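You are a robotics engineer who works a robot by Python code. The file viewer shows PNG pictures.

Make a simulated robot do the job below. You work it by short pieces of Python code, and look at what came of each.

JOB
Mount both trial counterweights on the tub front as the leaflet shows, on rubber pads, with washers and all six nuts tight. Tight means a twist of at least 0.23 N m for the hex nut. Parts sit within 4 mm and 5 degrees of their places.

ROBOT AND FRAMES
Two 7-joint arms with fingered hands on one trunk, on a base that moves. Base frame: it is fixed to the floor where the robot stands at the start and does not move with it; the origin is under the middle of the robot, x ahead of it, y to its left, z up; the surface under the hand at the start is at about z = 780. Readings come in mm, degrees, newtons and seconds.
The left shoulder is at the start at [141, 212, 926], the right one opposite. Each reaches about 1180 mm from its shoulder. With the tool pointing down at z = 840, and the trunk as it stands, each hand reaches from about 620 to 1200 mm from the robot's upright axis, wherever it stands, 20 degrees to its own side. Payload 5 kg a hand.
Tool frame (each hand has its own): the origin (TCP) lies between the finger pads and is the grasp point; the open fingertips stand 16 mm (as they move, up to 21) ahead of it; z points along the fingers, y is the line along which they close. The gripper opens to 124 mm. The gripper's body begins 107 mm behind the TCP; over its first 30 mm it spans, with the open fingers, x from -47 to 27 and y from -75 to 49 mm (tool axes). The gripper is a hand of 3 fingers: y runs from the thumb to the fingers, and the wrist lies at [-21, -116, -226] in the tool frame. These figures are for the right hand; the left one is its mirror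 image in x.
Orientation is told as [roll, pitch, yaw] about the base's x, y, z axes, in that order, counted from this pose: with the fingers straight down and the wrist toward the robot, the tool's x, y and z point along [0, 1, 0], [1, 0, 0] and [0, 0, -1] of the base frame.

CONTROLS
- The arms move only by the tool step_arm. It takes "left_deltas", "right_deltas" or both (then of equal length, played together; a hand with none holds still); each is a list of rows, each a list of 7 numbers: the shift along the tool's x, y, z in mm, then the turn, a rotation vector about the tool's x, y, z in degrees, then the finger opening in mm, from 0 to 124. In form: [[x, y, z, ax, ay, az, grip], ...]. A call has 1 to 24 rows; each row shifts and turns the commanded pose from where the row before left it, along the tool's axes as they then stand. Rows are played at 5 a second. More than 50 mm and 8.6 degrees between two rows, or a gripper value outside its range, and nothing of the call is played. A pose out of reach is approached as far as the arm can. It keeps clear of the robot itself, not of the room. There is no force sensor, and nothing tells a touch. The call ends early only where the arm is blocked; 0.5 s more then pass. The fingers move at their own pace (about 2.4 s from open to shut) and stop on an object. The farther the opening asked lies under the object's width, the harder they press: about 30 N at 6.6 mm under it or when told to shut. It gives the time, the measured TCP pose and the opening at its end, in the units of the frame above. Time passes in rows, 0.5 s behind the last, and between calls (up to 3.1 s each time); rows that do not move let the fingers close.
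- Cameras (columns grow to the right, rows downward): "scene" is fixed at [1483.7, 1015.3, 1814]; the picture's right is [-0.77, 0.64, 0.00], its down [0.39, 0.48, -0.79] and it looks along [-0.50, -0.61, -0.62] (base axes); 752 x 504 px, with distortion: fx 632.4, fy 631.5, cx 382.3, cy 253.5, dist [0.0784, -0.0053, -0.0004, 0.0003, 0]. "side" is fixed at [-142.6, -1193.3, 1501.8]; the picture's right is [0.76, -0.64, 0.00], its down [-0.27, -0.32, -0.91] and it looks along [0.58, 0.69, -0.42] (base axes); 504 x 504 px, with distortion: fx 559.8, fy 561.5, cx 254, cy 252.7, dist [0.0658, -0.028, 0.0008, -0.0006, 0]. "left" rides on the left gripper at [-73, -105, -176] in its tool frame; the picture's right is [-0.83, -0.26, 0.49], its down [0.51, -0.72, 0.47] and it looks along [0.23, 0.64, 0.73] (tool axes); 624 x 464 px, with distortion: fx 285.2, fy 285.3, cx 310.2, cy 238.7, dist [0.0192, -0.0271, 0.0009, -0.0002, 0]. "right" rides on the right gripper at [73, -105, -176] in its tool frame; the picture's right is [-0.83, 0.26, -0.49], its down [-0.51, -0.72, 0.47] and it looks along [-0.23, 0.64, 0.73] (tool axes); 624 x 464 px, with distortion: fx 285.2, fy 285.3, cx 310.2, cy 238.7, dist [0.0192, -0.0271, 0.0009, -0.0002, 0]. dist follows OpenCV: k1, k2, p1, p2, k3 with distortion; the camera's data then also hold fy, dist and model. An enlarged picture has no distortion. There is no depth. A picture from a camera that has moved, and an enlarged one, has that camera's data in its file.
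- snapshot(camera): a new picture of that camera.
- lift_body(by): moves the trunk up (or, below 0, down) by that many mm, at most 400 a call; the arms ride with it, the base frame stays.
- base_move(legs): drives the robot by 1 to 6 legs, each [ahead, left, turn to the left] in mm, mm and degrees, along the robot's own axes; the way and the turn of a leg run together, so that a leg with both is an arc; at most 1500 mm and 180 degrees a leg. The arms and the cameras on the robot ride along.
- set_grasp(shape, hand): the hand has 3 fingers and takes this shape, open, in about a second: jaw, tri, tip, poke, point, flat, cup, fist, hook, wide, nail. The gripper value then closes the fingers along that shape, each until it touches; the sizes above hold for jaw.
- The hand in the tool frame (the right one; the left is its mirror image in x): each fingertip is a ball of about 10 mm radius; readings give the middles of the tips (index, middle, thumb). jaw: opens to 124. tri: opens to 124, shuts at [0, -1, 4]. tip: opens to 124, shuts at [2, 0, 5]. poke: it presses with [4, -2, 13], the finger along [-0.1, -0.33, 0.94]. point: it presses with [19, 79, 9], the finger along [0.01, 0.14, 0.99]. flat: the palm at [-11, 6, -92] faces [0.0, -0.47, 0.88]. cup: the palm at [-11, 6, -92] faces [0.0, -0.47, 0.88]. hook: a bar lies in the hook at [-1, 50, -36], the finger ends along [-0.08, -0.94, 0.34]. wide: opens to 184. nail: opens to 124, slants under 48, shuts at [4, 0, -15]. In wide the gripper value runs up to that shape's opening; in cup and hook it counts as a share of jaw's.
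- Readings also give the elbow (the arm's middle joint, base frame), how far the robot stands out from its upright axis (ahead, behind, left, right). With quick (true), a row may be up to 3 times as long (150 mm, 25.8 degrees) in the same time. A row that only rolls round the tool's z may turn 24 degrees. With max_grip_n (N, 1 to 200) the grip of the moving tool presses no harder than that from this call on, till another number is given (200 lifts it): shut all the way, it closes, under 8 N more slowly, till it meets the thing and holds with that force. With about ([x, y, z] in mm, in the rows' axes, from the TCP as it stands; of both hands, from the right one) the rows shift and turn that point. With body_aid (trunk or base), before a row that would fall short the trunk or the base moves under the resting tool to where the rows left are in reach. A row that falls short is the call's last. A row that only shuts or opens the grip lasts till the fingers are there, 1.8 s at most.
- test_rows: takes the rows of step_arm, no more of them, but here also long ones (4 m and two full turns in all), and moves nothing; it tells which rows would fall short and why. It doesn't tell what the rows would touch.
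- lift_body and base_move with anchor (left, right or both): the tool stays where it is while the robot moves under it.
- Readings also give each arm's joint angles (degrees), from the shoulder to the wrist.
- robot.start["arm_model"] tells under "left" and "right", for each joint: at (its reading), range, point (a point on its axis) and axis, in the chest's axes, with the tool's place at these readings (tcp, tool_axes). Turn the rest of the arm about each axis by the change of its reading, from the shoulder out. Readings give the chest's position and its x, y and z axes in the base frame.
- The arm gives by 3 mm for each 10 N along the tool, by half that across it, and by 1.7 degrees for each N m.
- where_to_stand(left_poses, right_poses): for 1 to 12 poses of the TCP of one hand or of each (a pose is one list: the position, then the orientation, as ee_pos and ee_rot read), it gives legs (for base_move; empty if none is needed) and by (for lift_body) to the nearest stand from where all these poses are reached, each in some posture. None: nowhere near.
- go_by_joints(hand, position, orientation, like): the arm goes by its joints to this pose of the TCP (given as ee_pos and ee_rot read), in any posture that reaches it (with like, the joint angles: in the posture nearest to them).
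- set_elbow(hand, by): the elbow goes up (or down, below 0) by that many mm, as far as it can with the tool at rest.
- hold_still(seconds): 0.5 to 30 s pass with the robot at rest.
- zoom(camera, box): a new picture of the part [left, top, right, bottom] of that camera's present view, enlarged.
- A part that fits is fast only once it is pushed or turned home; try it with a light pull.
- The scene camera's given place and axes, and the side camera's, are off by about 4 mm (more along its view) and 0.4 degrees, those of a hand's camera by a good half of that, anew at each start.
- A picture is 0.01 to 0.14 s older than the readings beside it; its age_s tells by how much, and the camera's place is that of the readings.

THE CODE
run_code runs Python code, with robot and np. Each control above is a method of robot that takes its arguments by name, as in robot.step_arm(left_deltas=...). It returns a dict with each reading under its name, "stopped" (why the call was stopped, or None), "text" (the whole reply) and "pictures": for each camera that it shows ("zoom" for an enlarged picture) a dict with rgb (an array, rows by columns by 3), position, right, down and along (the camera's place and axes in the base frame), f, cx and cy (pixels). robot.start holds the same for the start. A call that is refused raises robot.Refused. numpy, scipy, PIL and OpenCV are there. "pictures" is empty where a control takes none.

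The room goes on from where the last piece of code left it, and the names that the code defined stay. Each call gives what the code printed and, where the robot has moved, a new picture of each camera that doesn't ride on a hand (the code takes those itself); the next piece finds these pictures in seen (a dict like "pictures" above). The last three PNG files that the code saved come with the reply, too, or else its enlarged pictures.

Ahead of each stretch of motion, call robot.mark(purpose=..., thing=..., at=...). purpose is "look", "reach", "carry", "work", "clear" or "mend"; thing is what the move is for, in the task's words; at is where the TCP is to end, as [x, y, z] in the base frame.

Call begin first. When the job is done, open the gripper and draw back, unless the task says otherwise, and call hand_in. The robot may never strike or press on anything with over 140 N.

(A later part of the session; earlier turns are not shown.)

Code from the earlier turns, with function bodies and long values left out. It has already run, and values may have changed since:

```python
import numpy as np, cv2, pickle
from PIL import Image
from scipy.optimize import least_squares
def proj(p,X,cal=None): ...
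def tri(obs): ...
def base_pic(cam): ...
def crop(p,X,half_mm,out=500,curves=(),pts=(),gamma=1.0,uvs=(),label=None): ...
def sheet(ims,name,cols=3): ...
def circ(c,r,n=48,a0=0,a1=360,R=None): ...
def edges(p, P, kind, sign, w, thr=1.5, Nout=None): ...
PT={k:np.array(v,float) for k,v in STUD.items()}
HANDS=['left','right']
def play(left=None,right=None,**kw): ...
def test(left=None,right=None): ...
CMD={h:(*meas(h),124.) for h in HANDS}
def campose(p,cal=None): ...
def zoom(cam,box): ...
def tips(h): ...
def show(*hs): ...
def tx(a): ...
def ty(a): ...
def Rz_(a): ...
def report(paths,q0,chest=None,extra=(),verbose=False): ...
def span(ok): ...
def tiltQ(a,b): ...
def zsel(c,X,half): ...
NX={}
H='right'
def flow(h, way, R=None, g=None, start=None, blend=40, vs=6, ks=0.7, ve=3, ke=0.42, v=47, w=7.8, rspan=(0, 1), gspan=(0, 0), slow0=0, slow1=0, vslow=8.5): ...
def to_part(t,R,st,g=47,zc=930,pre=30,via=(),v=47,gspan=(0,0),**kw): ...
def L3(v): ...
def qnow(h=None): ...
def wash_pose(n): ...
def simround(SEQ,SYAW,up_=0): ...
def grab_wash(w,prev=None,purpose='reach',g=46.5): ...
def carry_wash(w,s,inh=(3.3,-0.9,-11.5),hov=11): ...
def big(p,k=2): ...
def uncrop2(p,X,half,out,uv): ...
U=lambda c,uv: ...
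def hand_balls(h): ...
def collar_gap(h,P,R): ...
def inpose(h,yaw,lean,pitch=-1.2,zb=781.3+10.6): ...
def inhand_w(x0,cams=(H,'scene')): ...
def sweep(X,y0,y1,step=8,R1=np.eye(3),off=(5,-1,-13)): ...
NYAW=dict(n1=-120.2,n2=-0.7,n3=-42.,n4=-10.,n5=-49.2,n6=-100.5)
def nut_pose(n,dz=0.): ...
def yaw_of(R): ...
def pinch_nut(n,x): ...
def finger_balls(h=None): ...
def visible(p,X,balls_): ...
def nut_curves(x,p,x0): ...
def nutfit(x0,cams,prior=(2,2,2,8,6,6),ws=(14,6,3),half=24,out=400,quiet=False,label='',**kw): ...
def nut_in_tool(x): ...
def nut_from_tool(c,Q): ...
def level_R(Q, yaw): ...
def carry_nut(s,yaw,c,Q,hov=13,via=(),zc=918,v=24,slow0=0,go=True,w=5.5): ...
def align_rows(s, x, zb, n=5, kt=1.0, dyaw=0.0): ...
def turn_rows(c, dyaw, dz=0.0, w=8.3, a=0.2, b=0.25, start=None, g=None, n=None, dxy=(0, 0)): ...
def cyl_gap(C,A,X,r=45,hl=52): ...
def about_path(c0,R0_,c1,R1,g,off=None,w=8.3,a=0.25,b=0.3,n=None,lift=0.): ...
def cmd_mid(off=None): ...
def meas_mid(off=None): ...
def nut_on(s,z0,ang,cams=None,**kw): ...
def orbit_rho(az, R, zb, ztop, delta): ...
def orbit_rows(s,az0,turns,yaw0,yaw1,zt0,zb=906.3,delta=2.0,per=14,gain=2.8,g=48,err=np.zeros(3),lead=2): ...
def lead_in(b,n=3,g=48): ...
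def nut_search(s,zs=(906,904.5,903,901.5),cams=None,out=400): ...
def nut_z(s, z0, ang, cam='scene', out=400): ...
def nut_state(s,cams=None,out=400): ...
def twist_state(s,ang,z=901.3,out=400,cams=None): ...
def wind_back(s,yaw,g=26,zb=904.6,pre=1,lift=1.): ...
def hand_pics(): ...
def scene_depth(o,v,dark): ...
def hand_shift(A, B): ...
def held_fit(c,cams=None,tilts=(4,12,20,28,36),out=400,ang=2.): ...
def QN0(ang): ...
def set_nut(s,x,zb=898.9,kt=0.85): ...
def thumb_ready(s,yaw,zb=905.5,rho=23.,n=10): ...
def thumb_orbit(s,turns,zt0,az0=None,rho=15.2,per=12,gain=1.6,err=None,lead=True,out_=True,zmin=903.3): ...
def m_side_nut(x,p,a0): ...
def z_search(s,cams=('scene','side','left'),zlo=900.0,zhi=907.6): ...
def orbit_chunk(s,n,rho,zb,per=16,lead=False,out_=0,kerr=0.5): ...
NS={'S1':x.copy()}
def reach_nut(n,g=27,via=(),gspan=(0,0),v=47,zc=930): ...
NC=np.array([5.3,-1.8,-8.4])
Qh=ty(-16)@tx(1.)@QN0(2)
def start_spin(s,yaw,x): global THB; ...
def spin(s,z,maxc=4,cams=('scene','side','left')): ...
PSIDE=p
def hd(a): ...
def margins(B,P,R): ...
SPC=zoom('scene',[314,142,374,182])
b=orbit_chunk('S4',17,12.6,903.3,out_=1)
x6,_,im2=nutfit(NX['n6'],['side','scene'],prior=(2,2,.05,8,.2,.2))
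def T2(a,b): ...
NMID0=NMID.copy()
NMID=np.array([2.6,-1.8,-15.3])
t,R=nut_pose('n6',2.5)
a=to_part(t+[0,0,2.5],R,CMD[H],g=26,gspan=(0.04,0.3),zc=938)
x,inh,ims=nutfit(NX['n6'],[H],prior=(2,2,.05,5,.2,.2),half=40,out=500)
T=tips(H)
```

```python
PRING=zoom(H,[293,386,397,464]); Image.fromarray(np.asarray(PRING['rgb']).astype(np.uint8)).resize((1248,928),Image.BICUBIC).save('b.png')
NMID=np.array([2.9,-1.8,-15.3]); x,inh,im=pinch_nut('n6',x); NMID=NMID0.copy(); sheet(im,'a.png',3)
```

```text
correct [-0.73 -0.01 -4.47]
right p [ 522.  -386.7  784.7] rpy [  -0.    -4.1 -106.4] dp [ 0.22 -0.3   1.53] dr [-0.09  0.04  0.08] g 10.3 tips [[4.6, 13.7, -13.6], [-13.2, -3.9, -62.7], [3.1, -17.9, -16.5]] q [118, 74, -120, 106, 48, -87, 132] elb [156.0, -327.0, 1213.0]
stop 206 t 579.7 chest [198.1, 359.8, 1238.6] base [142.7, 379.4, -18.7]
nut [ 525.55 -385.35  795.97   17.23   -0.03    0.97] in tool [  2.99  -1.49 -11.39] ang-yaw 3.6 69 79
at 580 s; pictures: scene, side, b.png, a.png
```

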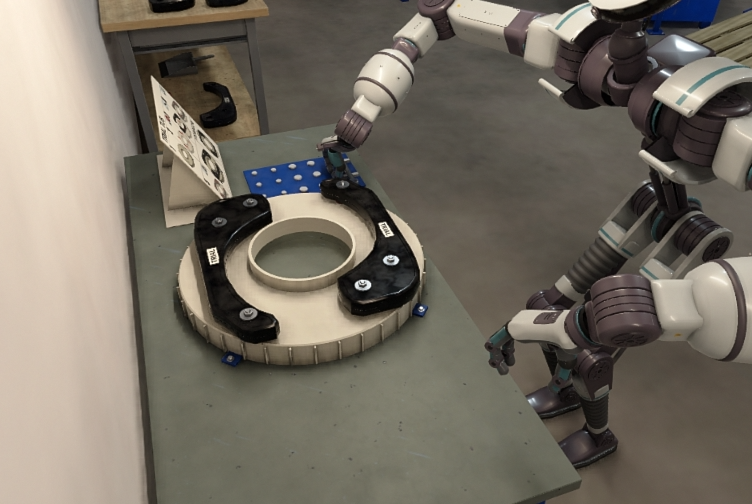

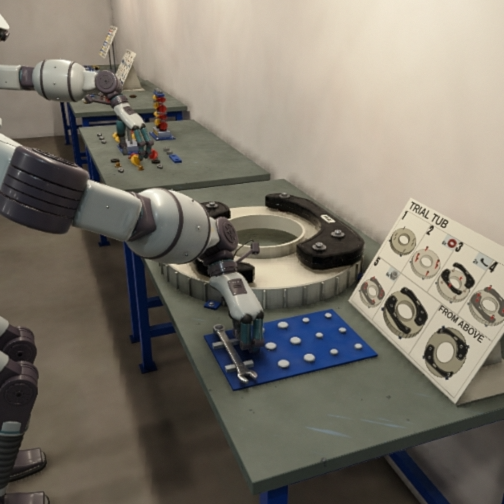

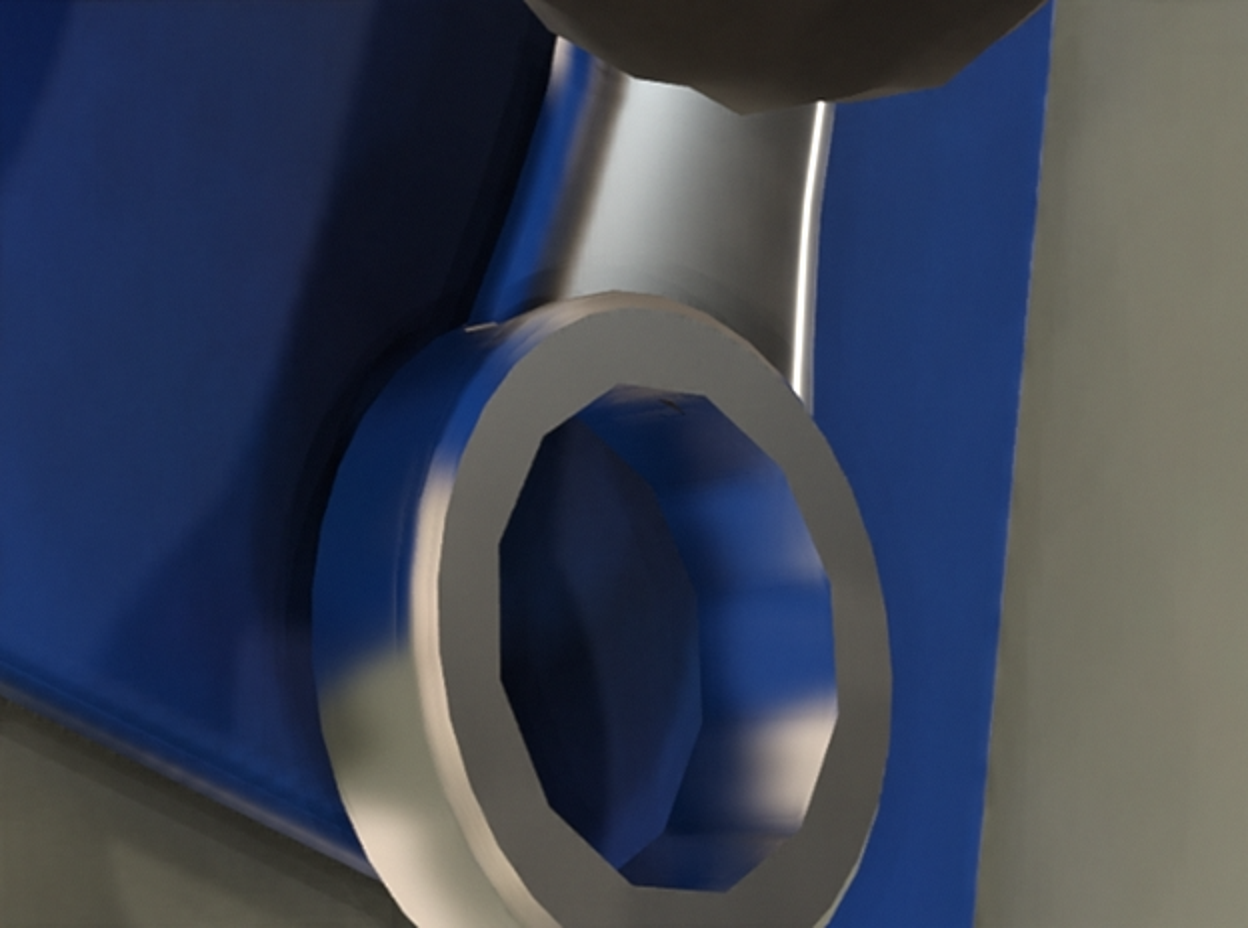

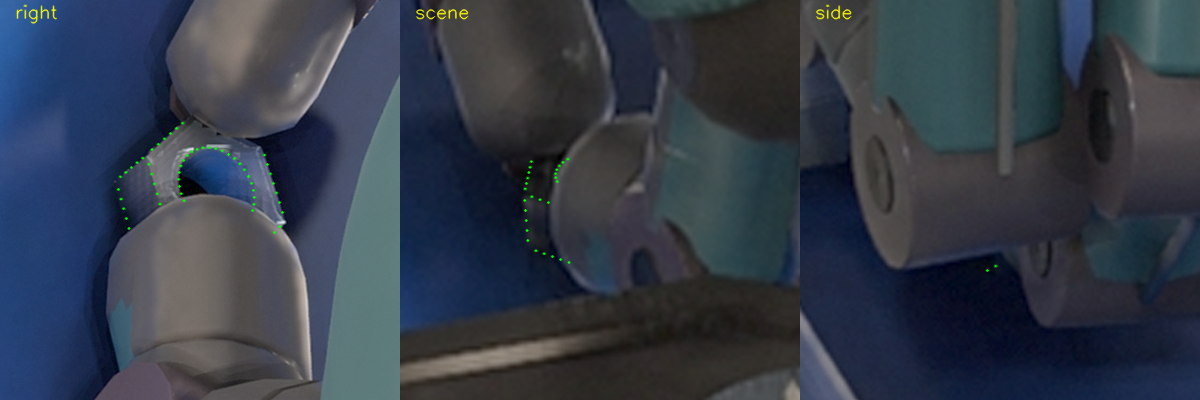

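```python
NC6=np.array([3.9,-1.8,-8.8]); Qh6=ty(-12)@tx(1.)@QN0(2)
kw=dict(hov=14.5,slow0=18,v=34,w=7.4,ks=0.45,ke=0.42,via=[])
x,ims=carry_nut('S6',-62,NC6,Qh6,**kw); sheet(ims,'a.png',4)
```

```text
carry 17  | right margin 15 (j4) room 76 dq 5.4 err 0.0 end [127, 76, -115, 128, 40, -73, 112]
right p [ 631.9 -191.7  907.2] rpy [ 12.   -1.1 -62.3] dp [ 0.74 -0.93 -0.44] dr [-0.1  -0.11 -0.23] g 8.4 tips [[5.0, 13.3, -14.4], [-13.3, -4.2, -64.8], [4.3, -18.5, -16.4]] q [125, 76, -114, 128, 40, -74, 112] elb [142.0, -326.0, 1234.0]
stop 207 t 583.5 chest [198.0, 359.5, 1239.0] base [142.7, 379.4, -18.7]
nut [ 632.59 -188.03  916.84  -61.11   -0.5    -0.59] in tool [ 4.3  -2.76 -8.97] roll in hand 11.8 pitch 0.4 score 179 0.79
to stud (lower face) [-0.68 -0.04 -6.29]
at 584 s; pictures: scene, side, a.png
```

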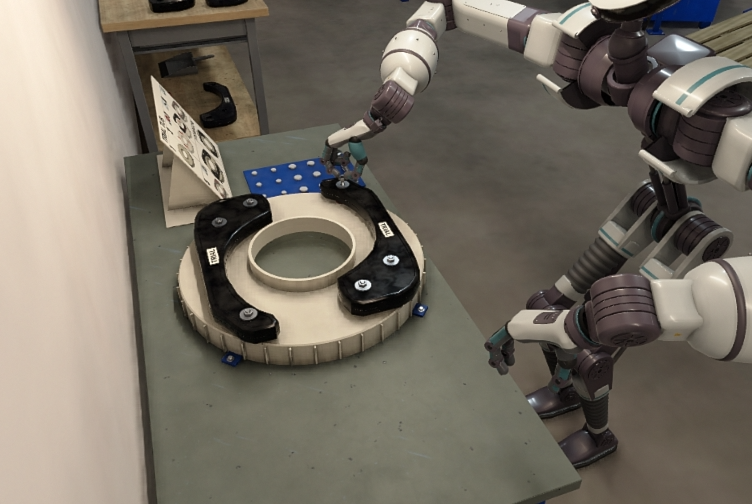

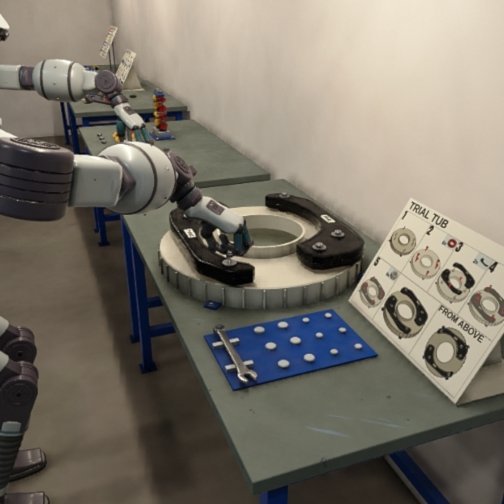

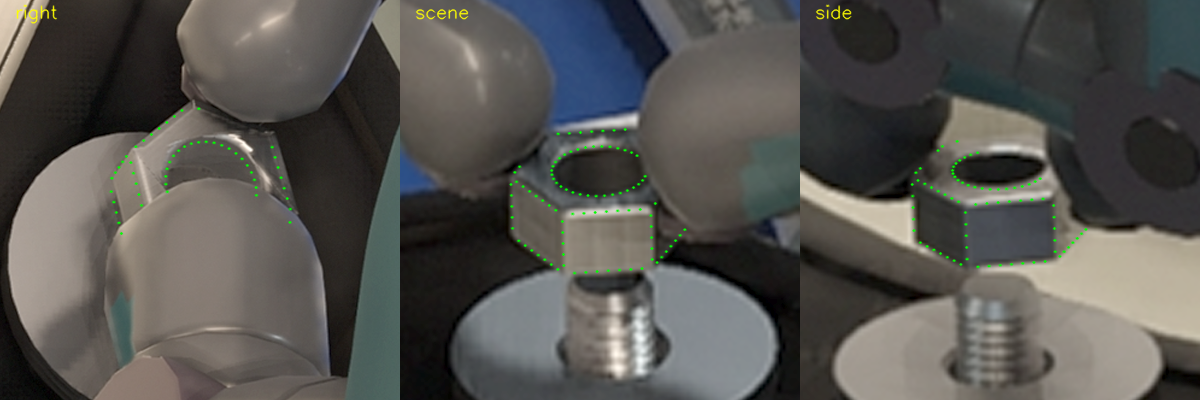

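```python
x,ims=set_nut('S6',x)
if abs(x[2]-906.8)<0.7 and np.hypot(*(x[:2]-PT['S6'][:2]))<0.9:
    x,im=start_spin('S6',-58,x); ims+=im
sheet(ims,'a.png',3)
```

```text
right p [ 631.2 -190.8  897.7] rpy [ 11.8  -0.6 -62.3] dp [ 0.72 -0.   -0.01] dr [-0.19 -0.14 -0.15] g 8.1 tips [[5.0, 13.3, -14.4], [-13.3, -4.2, -64.8], [4.3, -18.5, -16.4]] q [127, 75, -117, 127, 40, -72, 112] elb [147.0, -322.0, 1234.0]
stop 208 t 585.0 chest [197.2, 360.0, 1237.9] base [142.7, 379.4, -18.7]
nut [ 632.16 -187.98  906.82  -61.17    1.58   -1.54] in tool [ 4.02 -1.97 -8.49] ang-yaw 0.9 191 232
to stud [-0.17 -0.15 -4.27]
 | right margin 16 (j4) room 157 dq 2.1 err 0.0 end [130, 70, -117, 124, 40, -80, 103]
right p [ 648.9 -214.7  915.2] rpy [  0.   -5.8 -58.2] dp [0.26 0.82 0.28] dr [ 0.14  0.06 -0.17] g 84.5 tips [[-0.6, 55.1, 4.3], [-12.8, -4.4, -57.4], [0.3, -55.9, 2.8]] q [129, 70, -116, 124, 40, -81, 103] elb [190.0, -326.0, 1250.0]
stop 209 t 589.2 chest [197.5, 360.1, 1237.9] base [142.7, 379.4, -18.7]
thumb [-12.04  20.58   4.2 ] index [ 677.5  -261.98  916.56]
nut [ 631.82 -188.04  906.76  -61.12   -0.8     0.15] in tool [ -0.41 -32.35   5.19] ang-yaw -3.0 290 348
 | right margin 21 (j4) room 161 dq 0.9 err 0.0 end [128, 69, -116, 118, 41, -77, 100]
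right p [ 674.6 -243.5  913.8] rpy [  0.2  -5.9 -58.5] dp [1.84 0.65 1.16] dr [ 0.17 -0.11 -0.46] g 87.5 tips [[-0.6, 55.1, 4.3], [-12.8, -4.4, -57.4], [0.2, -51.5, 4.5]] q [129, 68, -117, 118, 42, -78, 101] elb [202.0, -322.0, 1251.0]
stop 210 t 594.5 chest [197.6, 359.5, 1236.9] base [142.7, 379.3, -18.7]
thumb rho 20.18765236254045 z 904.0130058535549
[ 631.9  -187.93  905.56   19.92   -0.1    -0.08]
at 594 s; pictures: scene, side, a.png
```

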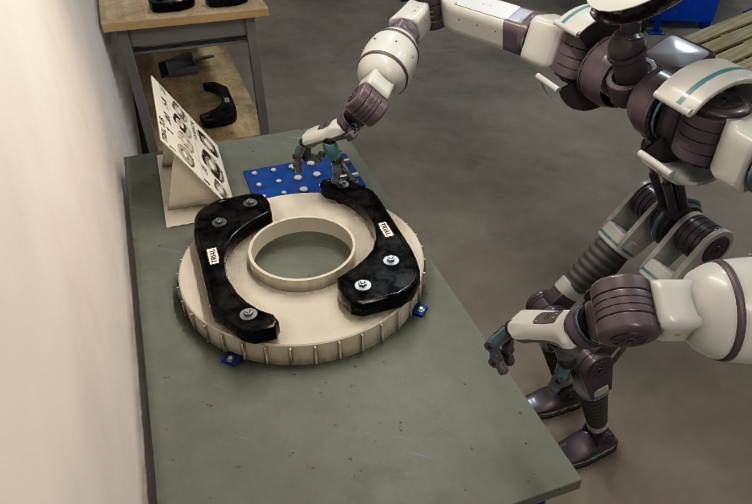

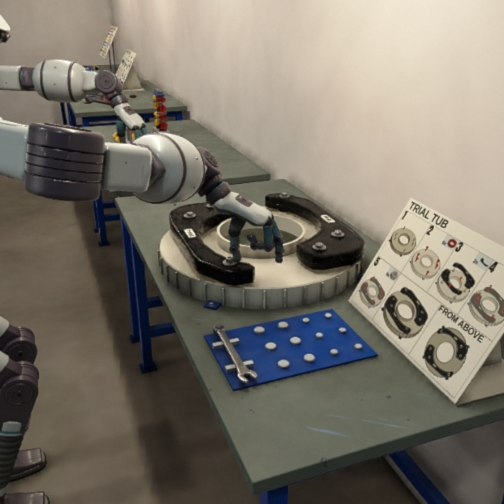

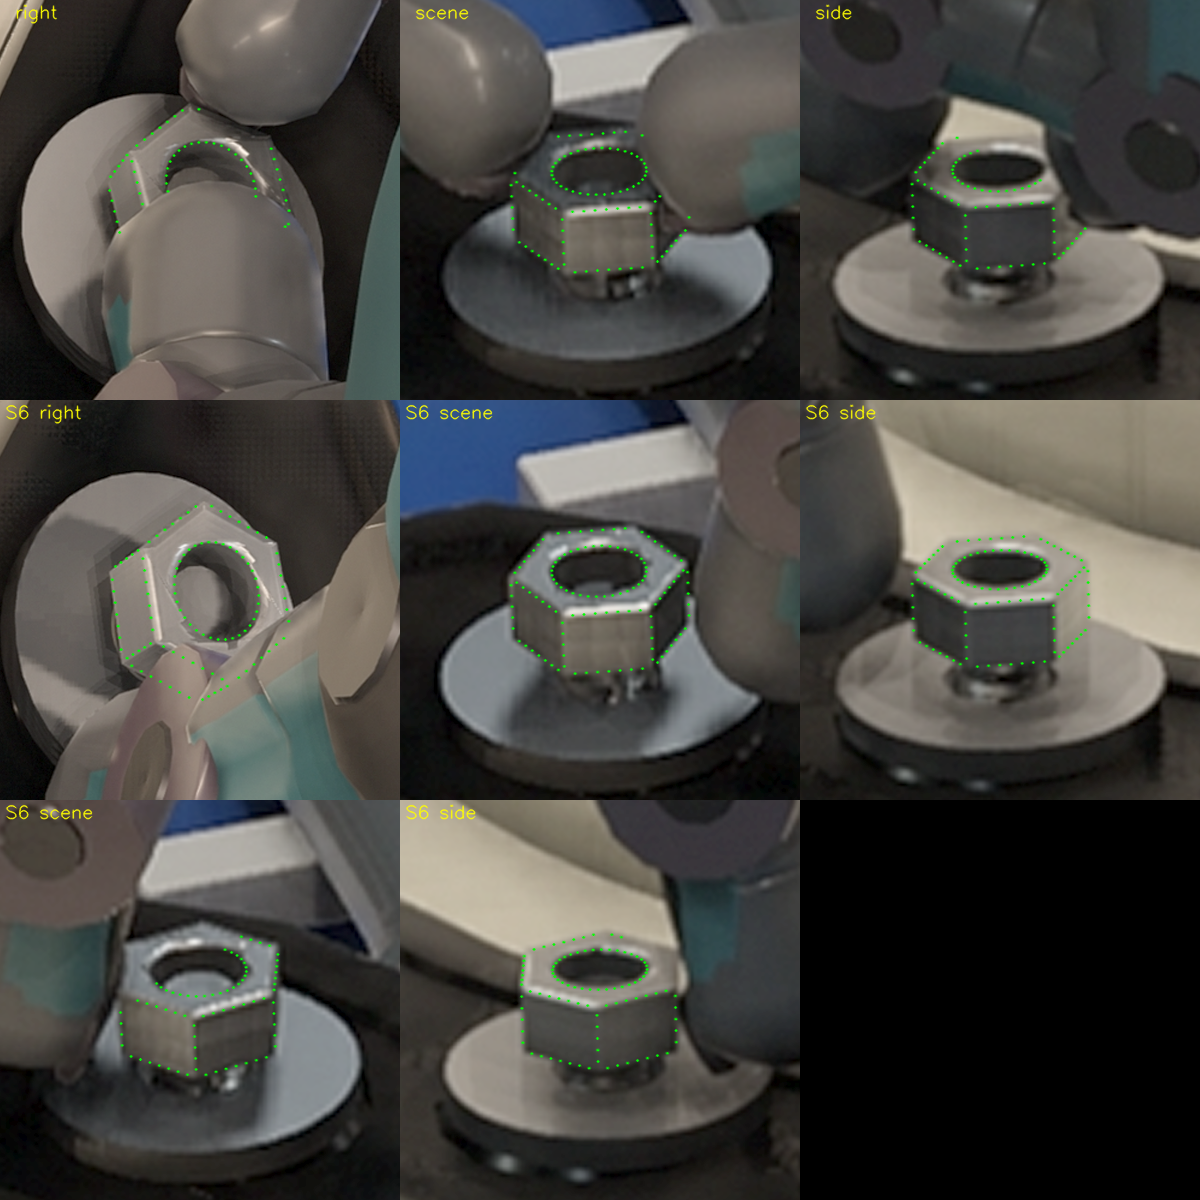

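```python
x,ims=spin('S6',x[2],cams=('scene','side')); sheet(ims,'a.png',4)
```

```text
dp [-1.41  1.53 -0.52]
thumb rho 17.379861588180663 z 903.2937498239271
[ 631.98 -187.96  904.09   28.12   -0.1     0.05]
dp [1.41 0.22 0.79]
thumb rho 18.08968495769048 z 904.7918717162606
[ 631.83 -187.98  902.54   23.65   -0.01   -0.04]
dp [-1.32  0.91  0.15]
thumb rho 17.450473530219966 z 902.8424101690913
[ 632.06 -188.13  901.39   25.97   -0.13   -1.47]
at 611 s; pictures: scene, side, a.png
```

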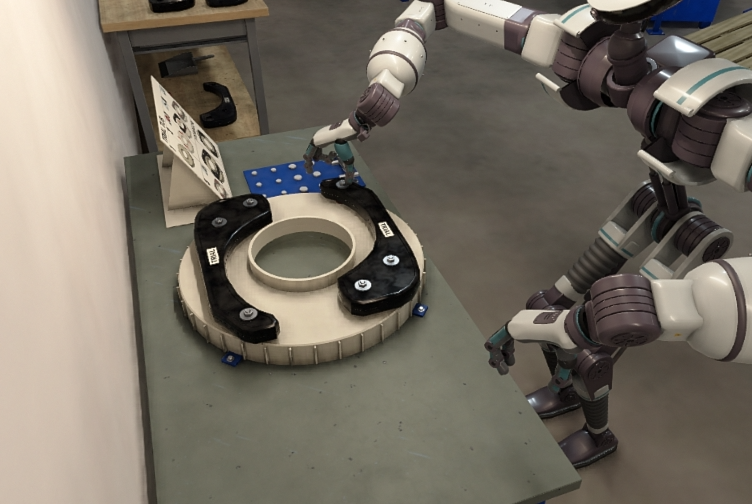

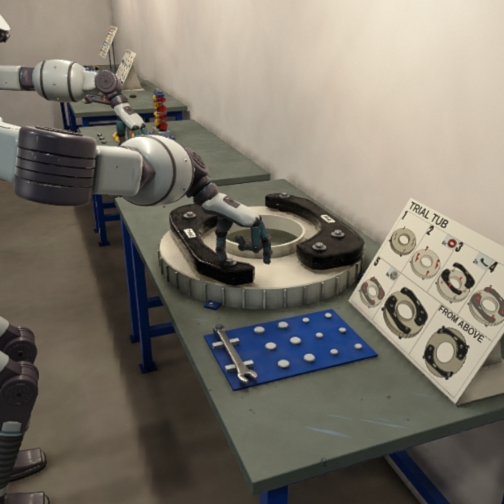

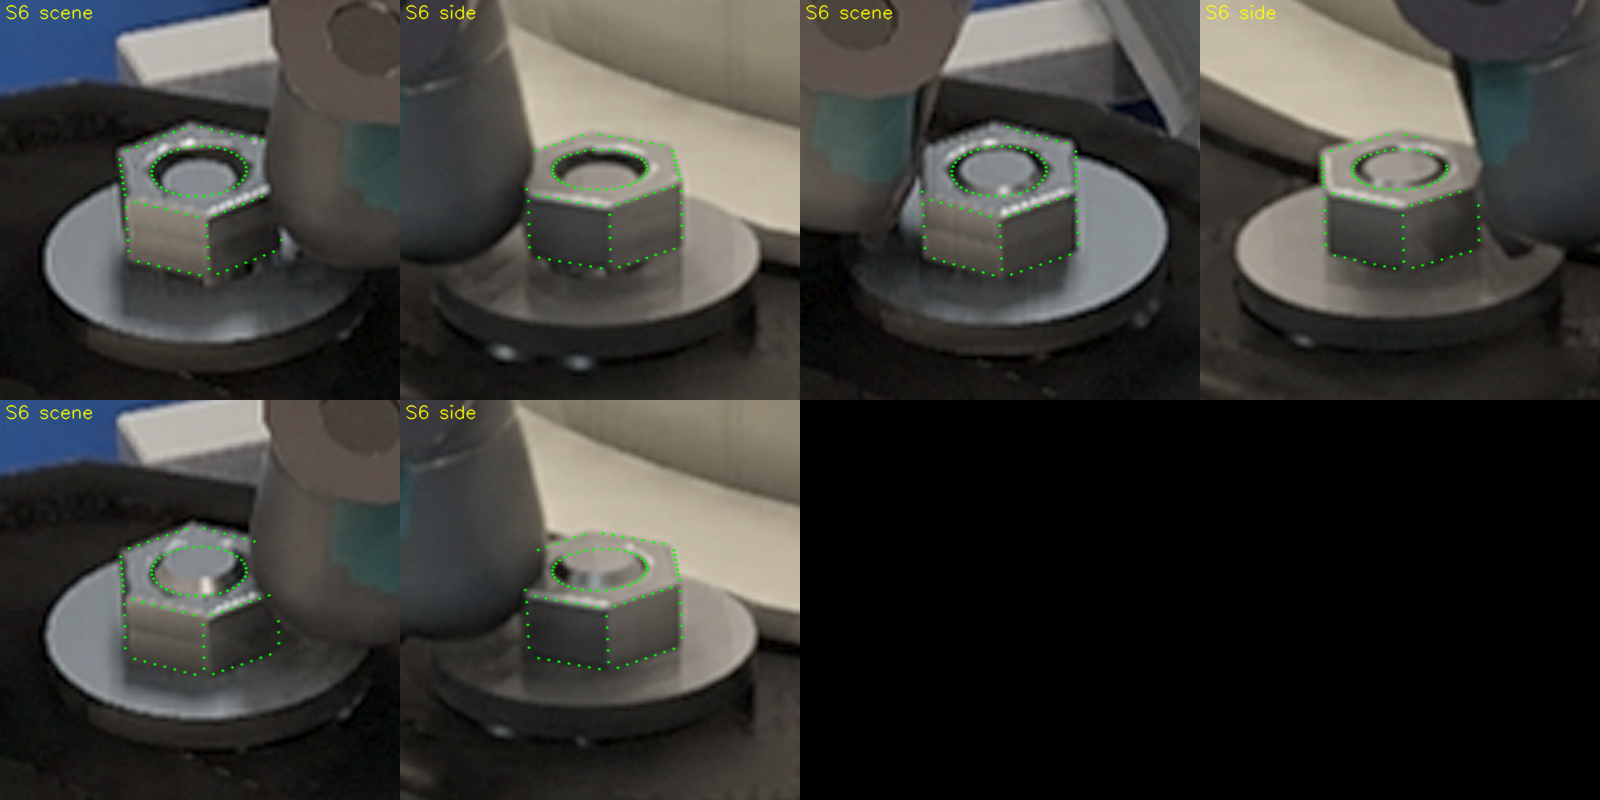

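```python
b=orbit_chunk('S6',17,12.6,903.3,out_=1); play(right=b); show(H)
x,ims=z_search('S6',('scene','side')); print(x); NS['S6']=x.copy()
for s in ['S1','S2','S3','S4','S5']:
    x,im=z_search(s,zlo=900.2,zhi=902.2); print(s,x); ims+=im; NS[s]=x.copy()
sheet(ims,'a.png',6)
SP1=zoom('side',[205,318,275,388]); Image.fromarray(np.asarray(SP1['rgb']).astype(np.uint8)).resize((1008,1008),Image.BICUBIC).save('b.png')
```

```text
right p [ 658.5 -215.4  912. ] rpy [  0.   -5.9 -58.1] dp [ 0.86 -0.61  0.24] dr [ 0.1   0.04 -0.09] g 88.2 tips [[-0.6, 55.1, 4.3], [-12.8, -4.4, -57.4], [1.4, -56.1, 4.4]] q [127, 68, -116, 122, 40, -80, 103] elb [198.0, -321.0, 1252.0]
stop 214 t 614.9 chest [197.3, 359.7, 1242.7] base [142.7, 379.3, -18.7]
[ 632.21 -188.09  901.3    27.35    0.46   -0.03]
S1 [1087.75   96.57  901.     55.34   -1.5    -1.66]
S2 [ 976.03 -240.06  901.04   18.66   -2.21   -1.85]
S3 [ 872.3  -267.26  900.71   39.59   -1.67   -1.04]
S4 [743.81 148.58 901.16  14.48   0.75  -0.65]
S5 [847.55 176.04 901.73  32.38  -2.96  -0.2 ]
at 615 s; pictures: scene, side, b.png
```

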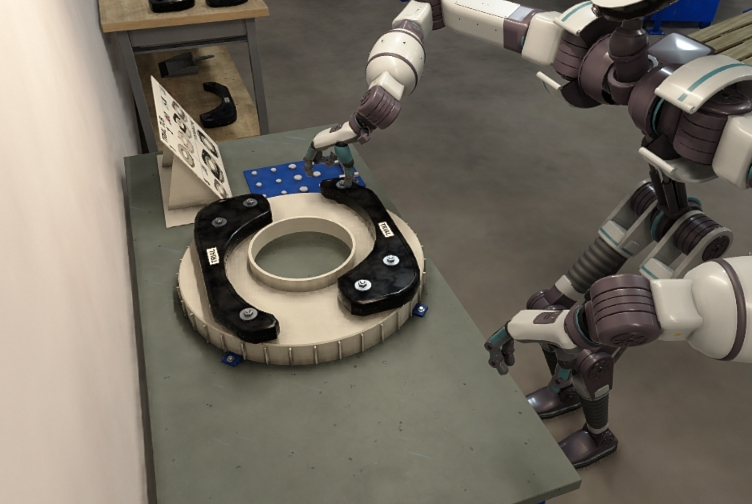

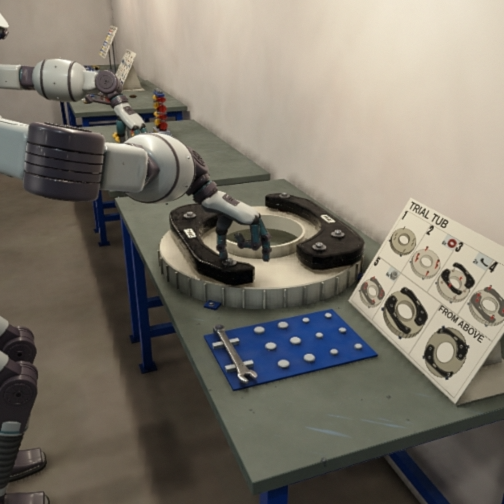

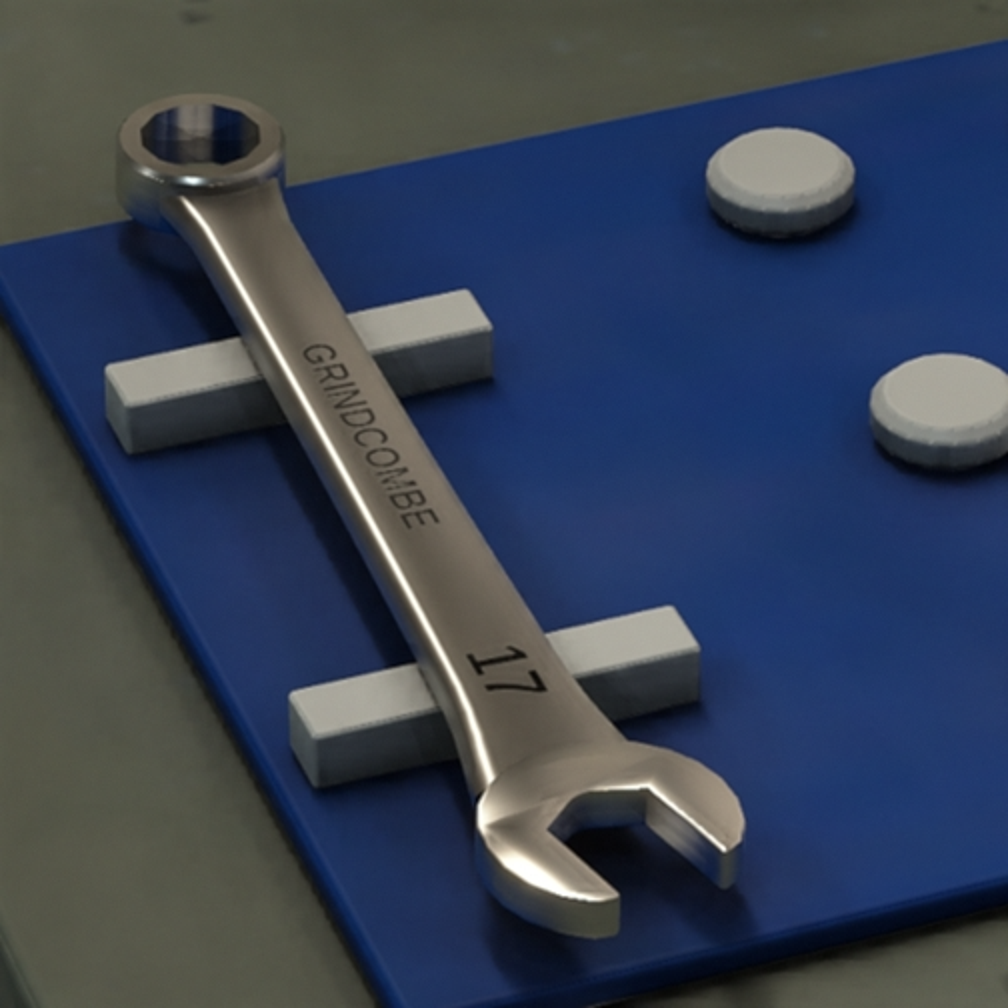

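```python
def rect(p,o,ex,z,xr,yr,k=10,grid=10,gamma=0.7,curves=()):
    ex=np.array(ex,float); ey=np.array([-ex[1],ex[0],0.]); X,Yy=np.meshgrid(np.arange(xr[0],xr[1],1/k),np.arange(yr[1],yr[0],-1/k))
    P=np.r_[o[:2],z]+X[...,None]*ex+Yy[...,None]*ey; uv=proj(p,P).astype(np.float32)
    im=cv2.remap(np.asarray(p['rgb']).astype(np.uint8),uv[...,0],uv[...,1],cv2.INTER_CUBIC); im=np.ascontiguousarray((255*(im/255.)**gamma).astype(np.uint8))
    if grid:
        for x in np.arange(np.ceil(xr[0]/grid)*grid,xr[1],grid):
            for y in np.arange(np.ceil(yr[0]/grid)*grid,yr[1],grid): cv2.drawMarker(im,(int((x-xr[0])*k),int((yr[1]-y)*k)),(255,255,0) if (x or y) else (255,0,255),cv2.MARKER_CROSS,6,1)
    for c in curves:
        for q in c: cv2.circle(im,(int((q[0]-xr[0])*k*16),int((yr[1]-q[1])*k*16)),14,(0,255,0),-1,cv2.LINE_AA,4)
    return im
O=np.array([449.7,-476.,0]); ex=hd(70.7)
A=[rect(p,O,ex,z,(-25,215),(-28,28),k=7) for p,z in ((SP1,803.),(SPC,803.),(SP1,805.5))]
Image.fromarray(np.vstack(A)).save('a.png')
A=[rect(p,O,ex,803.,(-22,30),(-26,26),k=16,grid=5) for p in (SP1,SPC)]
Image.fromarray(np.hstack(A)).save('b.png')
```

```text
at 615 s; pictures: a.png, b.png
```

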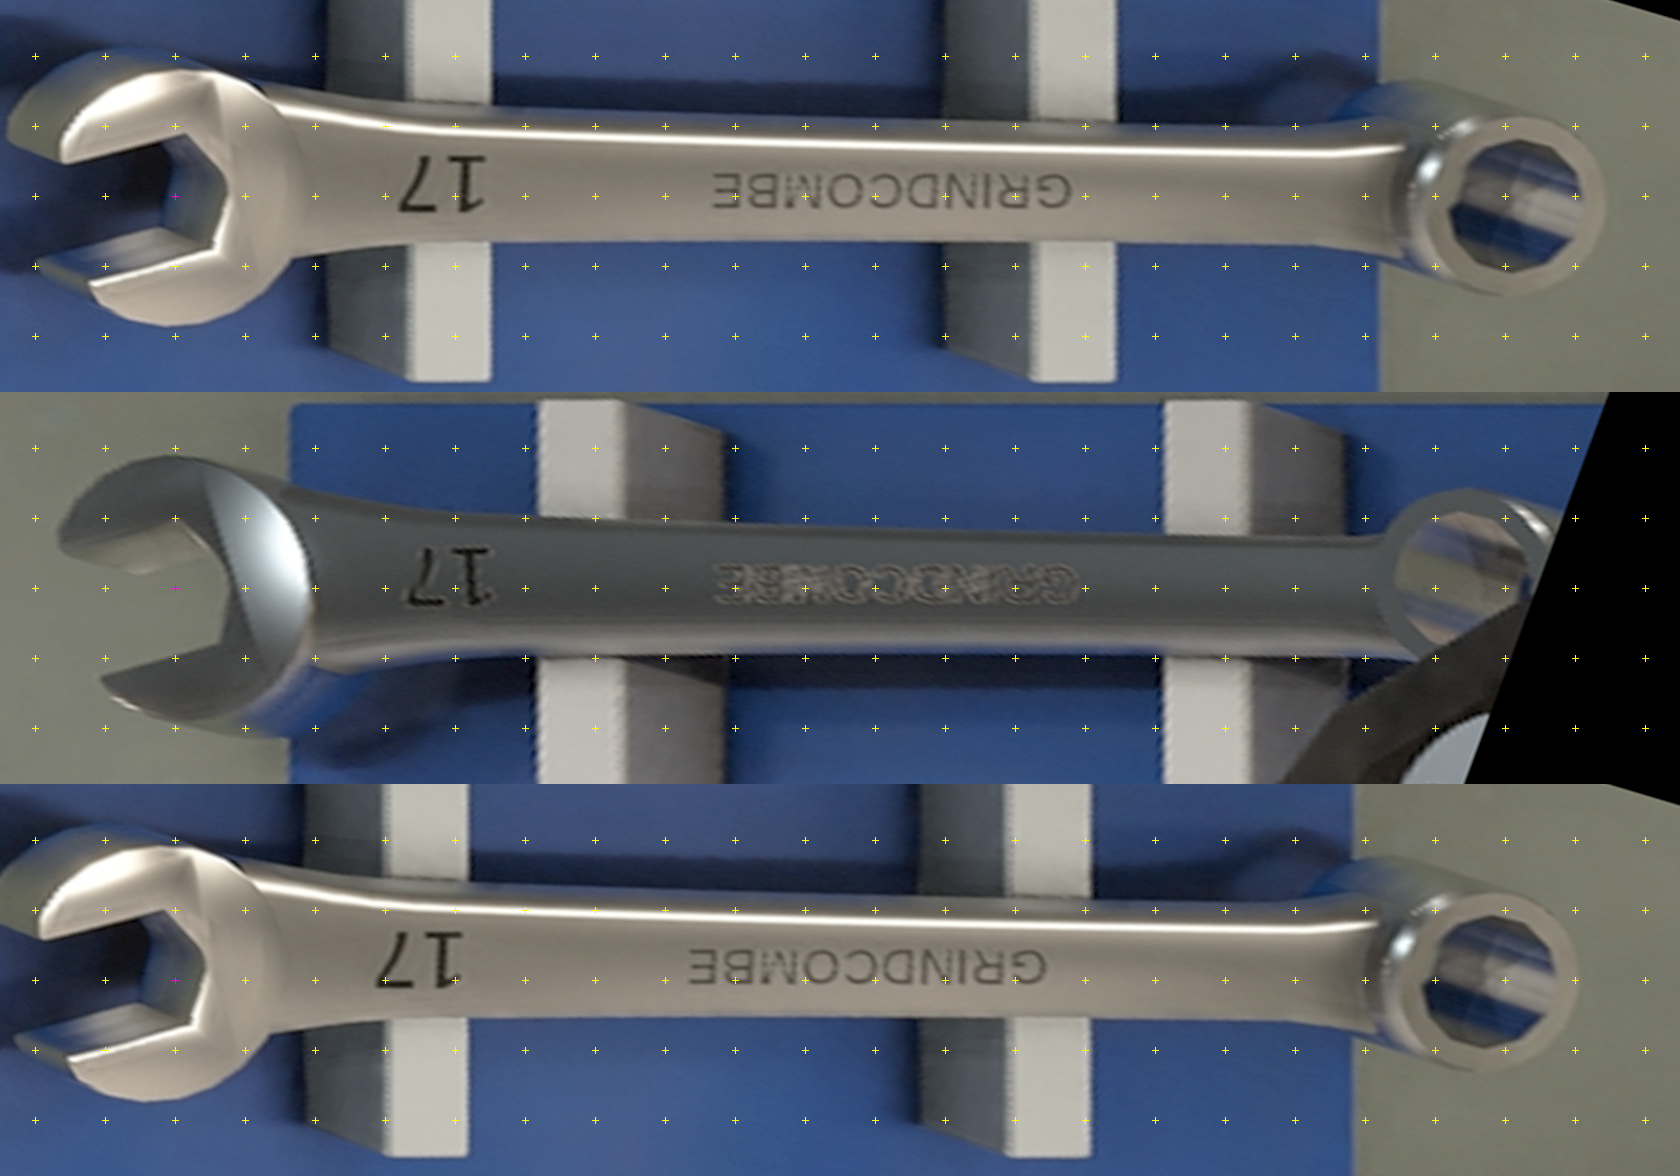

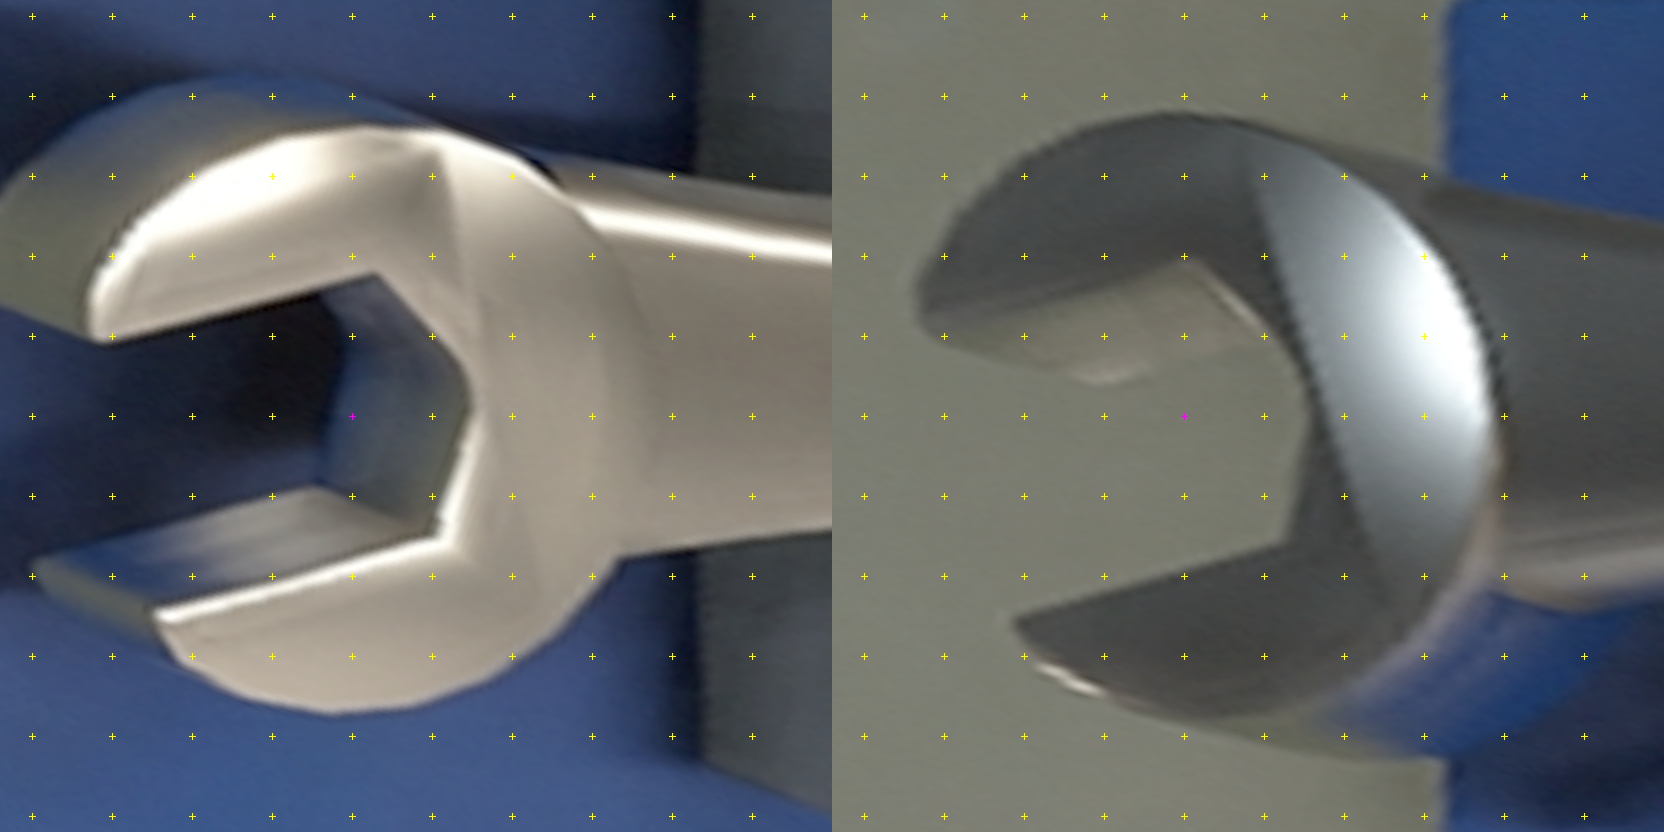

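```python
open('lib14.py','w').write('''
SD=dict(hx=-0.5,hy=0.1,hr=18.4,gap=8.85,mo=15.,jn=0.0,ht=3.15,rx=188.1,ry=-0.2,ro=12.7,ri=9.3,rt=5.6,w0=8.3,w1=7.1,y0=1.4,y1=0.4)
def SR(x): return tiltQ(x[4],x[5])@Rz_(x[3])
def sp_local(v,D=None,parts='hrs'):
    # curves of the spanner in its own frame for a view from direction v (own frame): (points, outward normals)
    D=D or SD; out=[]; z=np.array([0,0,1.]); m=hd(D['mo']); n=hd(D['mo']+90); t=np.linspace(.1,.9,8)[:,None]; c=np.array([D['hx'],D['hy'],0])
    def line(a,b,N,both=True):
        P=a+(b-a)*t; out.append((P+z*D['ht'],np.tile(N,(8,1))))
        if both and N@v>0.15: out.append((P-z*D['ht'],np.tile(N,(8,1))))
    if 'h' in parts:
        for s in (1,-1):
            o=n*(D['jn']+s*D['gap']); line(o-14.*m,o+3.5*m,-s*n); line(o+3.5*m,n*(D['jn']+s*1.8)+7.5*m,(-s*n*0.5-0.87*m))
        for a0,a1 in ((48,100),(104,158),(-128,-84),(-80,-36)):
            U=circ([0,0,0],1,10,a0,a1); out.append((c+U*(D['hr']-0.1)+z*(D['ht']-0.15),U))
            if U.mean(0)@v>0.25: out.append((c+U*D['hr']-z*(D['ht']-0.15),U))
    if 'r' in parts:
        c=np.array([D['rx'],D['ry'],0]); az=np.degrees(np.arctan2(v[1],v[0])); U=circ([0,0,0],1,30)
        out.append((c+U*D['ri']+z*D['rt'],U)); U=circ([0,0,0],1,16,az+105,az+255); out.append((c+U*(D['ro']-0.2)+z*(D['rt']-0.2),U))
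        if abs((az+180)%360-180)<125:
            U=circ([0,0,0],1,12,max(az-65,-130),min(az+65,130)) if abs(az)<180 else U; out.append((c+U*(D['ro']-0.2)-z*(D['rt']-0.2),U))
    if 's' in parts:
        w=np.array([0,v[1],v[2]]); w/=np.linalg.norm(w)
        for s in (1,-1):
            N=s*np.array([0,w[2],-w[1]]); X=np.linspace(42,165,30); f=(X-42)/123; hw=D['w0']+(D['w1']-D['w0'])*f; y=D['y0']+(D['y1']-D['y0'])*f
            P=np.c_[X,y+np.sign(N[1])*(hw-1.8),np.full(30,np.sign(N[2])*1.1)]+1.8*N; out.append((P,np.tile(N,(30,1))))
    return out
def sp_curves(x,p,x0,D=None,parts='hrs'):
    o,_=campose(p); R0=SR(x0); R=SR(x); out=[]
    for k in parts:
        c={'h':0,'r':188,'s':100}[k]; v=R0.T@(o-x0[:3])-[c,0,0]; v/=np.linalg.norm(v)
        out+=[(np.array(x[:3])+P@R.T,N@R.T) for P,N in sp_local(v,D,k)]
    return out
def sp_fit(x0,pics,prior=(2,2,2,2,3,3),ws=(12,8,5,3),occ=None,extra=None):
    # pics: list of (picture, parts)
    x=np.array(x0,float); x00=x.copy()
    for w in ws:
        xr=x.copy(); E=[]
        for p,parts in pics:
            Ep=[]
            for P,N in sp_curves(xr,p,xr,None,parts):
                uv,n,ok=edges(p,P,'gray',0,w if p['cam'] in HANDS else max(3,w*0.6),1.2,N); Ep.append((uv,n,ok&(visible(p,P,occ) if occ else True)))
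            E.append(Ep)
        def res(y):
            r=[((proj(p,c[0])-e[0])*e[1]).sum(1)[e[2]]*(0.5 if p['cam'] in HANDS else 1) for (p,parts),Ep in zip(pics,E) for c,e in zip(sp_curves(y,p,xr,None,parts),Ep)]
            return np.concatenate(r+[(y-x00)/np.array(prior,float)]+([extra(y)] if extra else []))
        s=least_squares(res,x,loss='cauchy',f_scale=max(0.6,w/6)); x=s.x
    return x,int((abs(s.fun)<1).sum()),len(s.fun)
def sp_ims(x,pics,occ=None,out=500):
    ims=[]
    for p,parts in pics:
        C=np.concatenate([c[0] for c in sp_curves(x,p,x,None,parts)]); C=C[visible(p,C,occ)] if occ else C
        k={'h':(0,32),'r':(188,26)}.get(parts,(94,115)); ims.append(crop(p,np.array(x[:3])+SR(x)[:,0]*k[0],k[1],out,curves=[C] if len(C) else [],gamma=.7,label=p['cam']+' '+parts))
    return ims
''')
exec(open('lib14.py').read())
X0=np.array([449.7,-476.,799.9,70.7,0,0])
pics=[(SP1,'h'),(SP1,'r'),(SP1,'s'),(SPC,'h'),(SPC,'s'),(PRING,'r')]
keys=['hx','hy','hr','gap','mo','jn','ht','rx','ry','ro','ri','rt','w0','w1','y0','y1']
for w in (6,4,3):
    E=[[edges(p,P,'gray',0,w*(2 if p is PRING else 1),1.2,N) for P,N in sp_curves(X0,p,X0,None,parts)] for p,parts in pics]; d0=np.array([SD[k] for k in keys])
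    def res(d):
        D=dict(zip(keys,d)); return np.concatenate([((proj(p,c[0])-e[0])*e[1]).sum(1)[e[2]]*(0.3 if p is PRING else 1) for (p,parts),Ep in zip(pics,E) for c,e in zip(sp_curves(X0,p,X0,D,parts),Ep)]+[(d-d0)/0.7])
    s=least_squares(res,d0,loss='cauchy',f_scale=0.7); SD.update(zip(keys,s.x))
print({k:round(float(v),2) for k,v in SD.items()},(abs(s.fun)<1).sum(),len(s.fun))
x,i,n=sp_fit(X0,pics,ws=(5,3)); print(x,i,n); sheet(sp_ims(x,pics),'a.png',3)
```

```text
{'hx': 0.57, 'hy': -0.1, 'hr': 18.78, 'gap': 8.74, 'mo': 15.32, 'jn': 0.12, 'ht': 3.06, 'rx': 187.74, 'ry': -0.68, 'ro': 13.42, 'ri': 9.61, 'rt': 5.43, 'w0': 8.98, 'w1': 7.54, 'y0': 1.91, 'y1': 0.14} 317 424
[ 449.71 -476.06  799.89   70.73    0.51    1.52] 337 414
at 615 s; pictures: a.png
```

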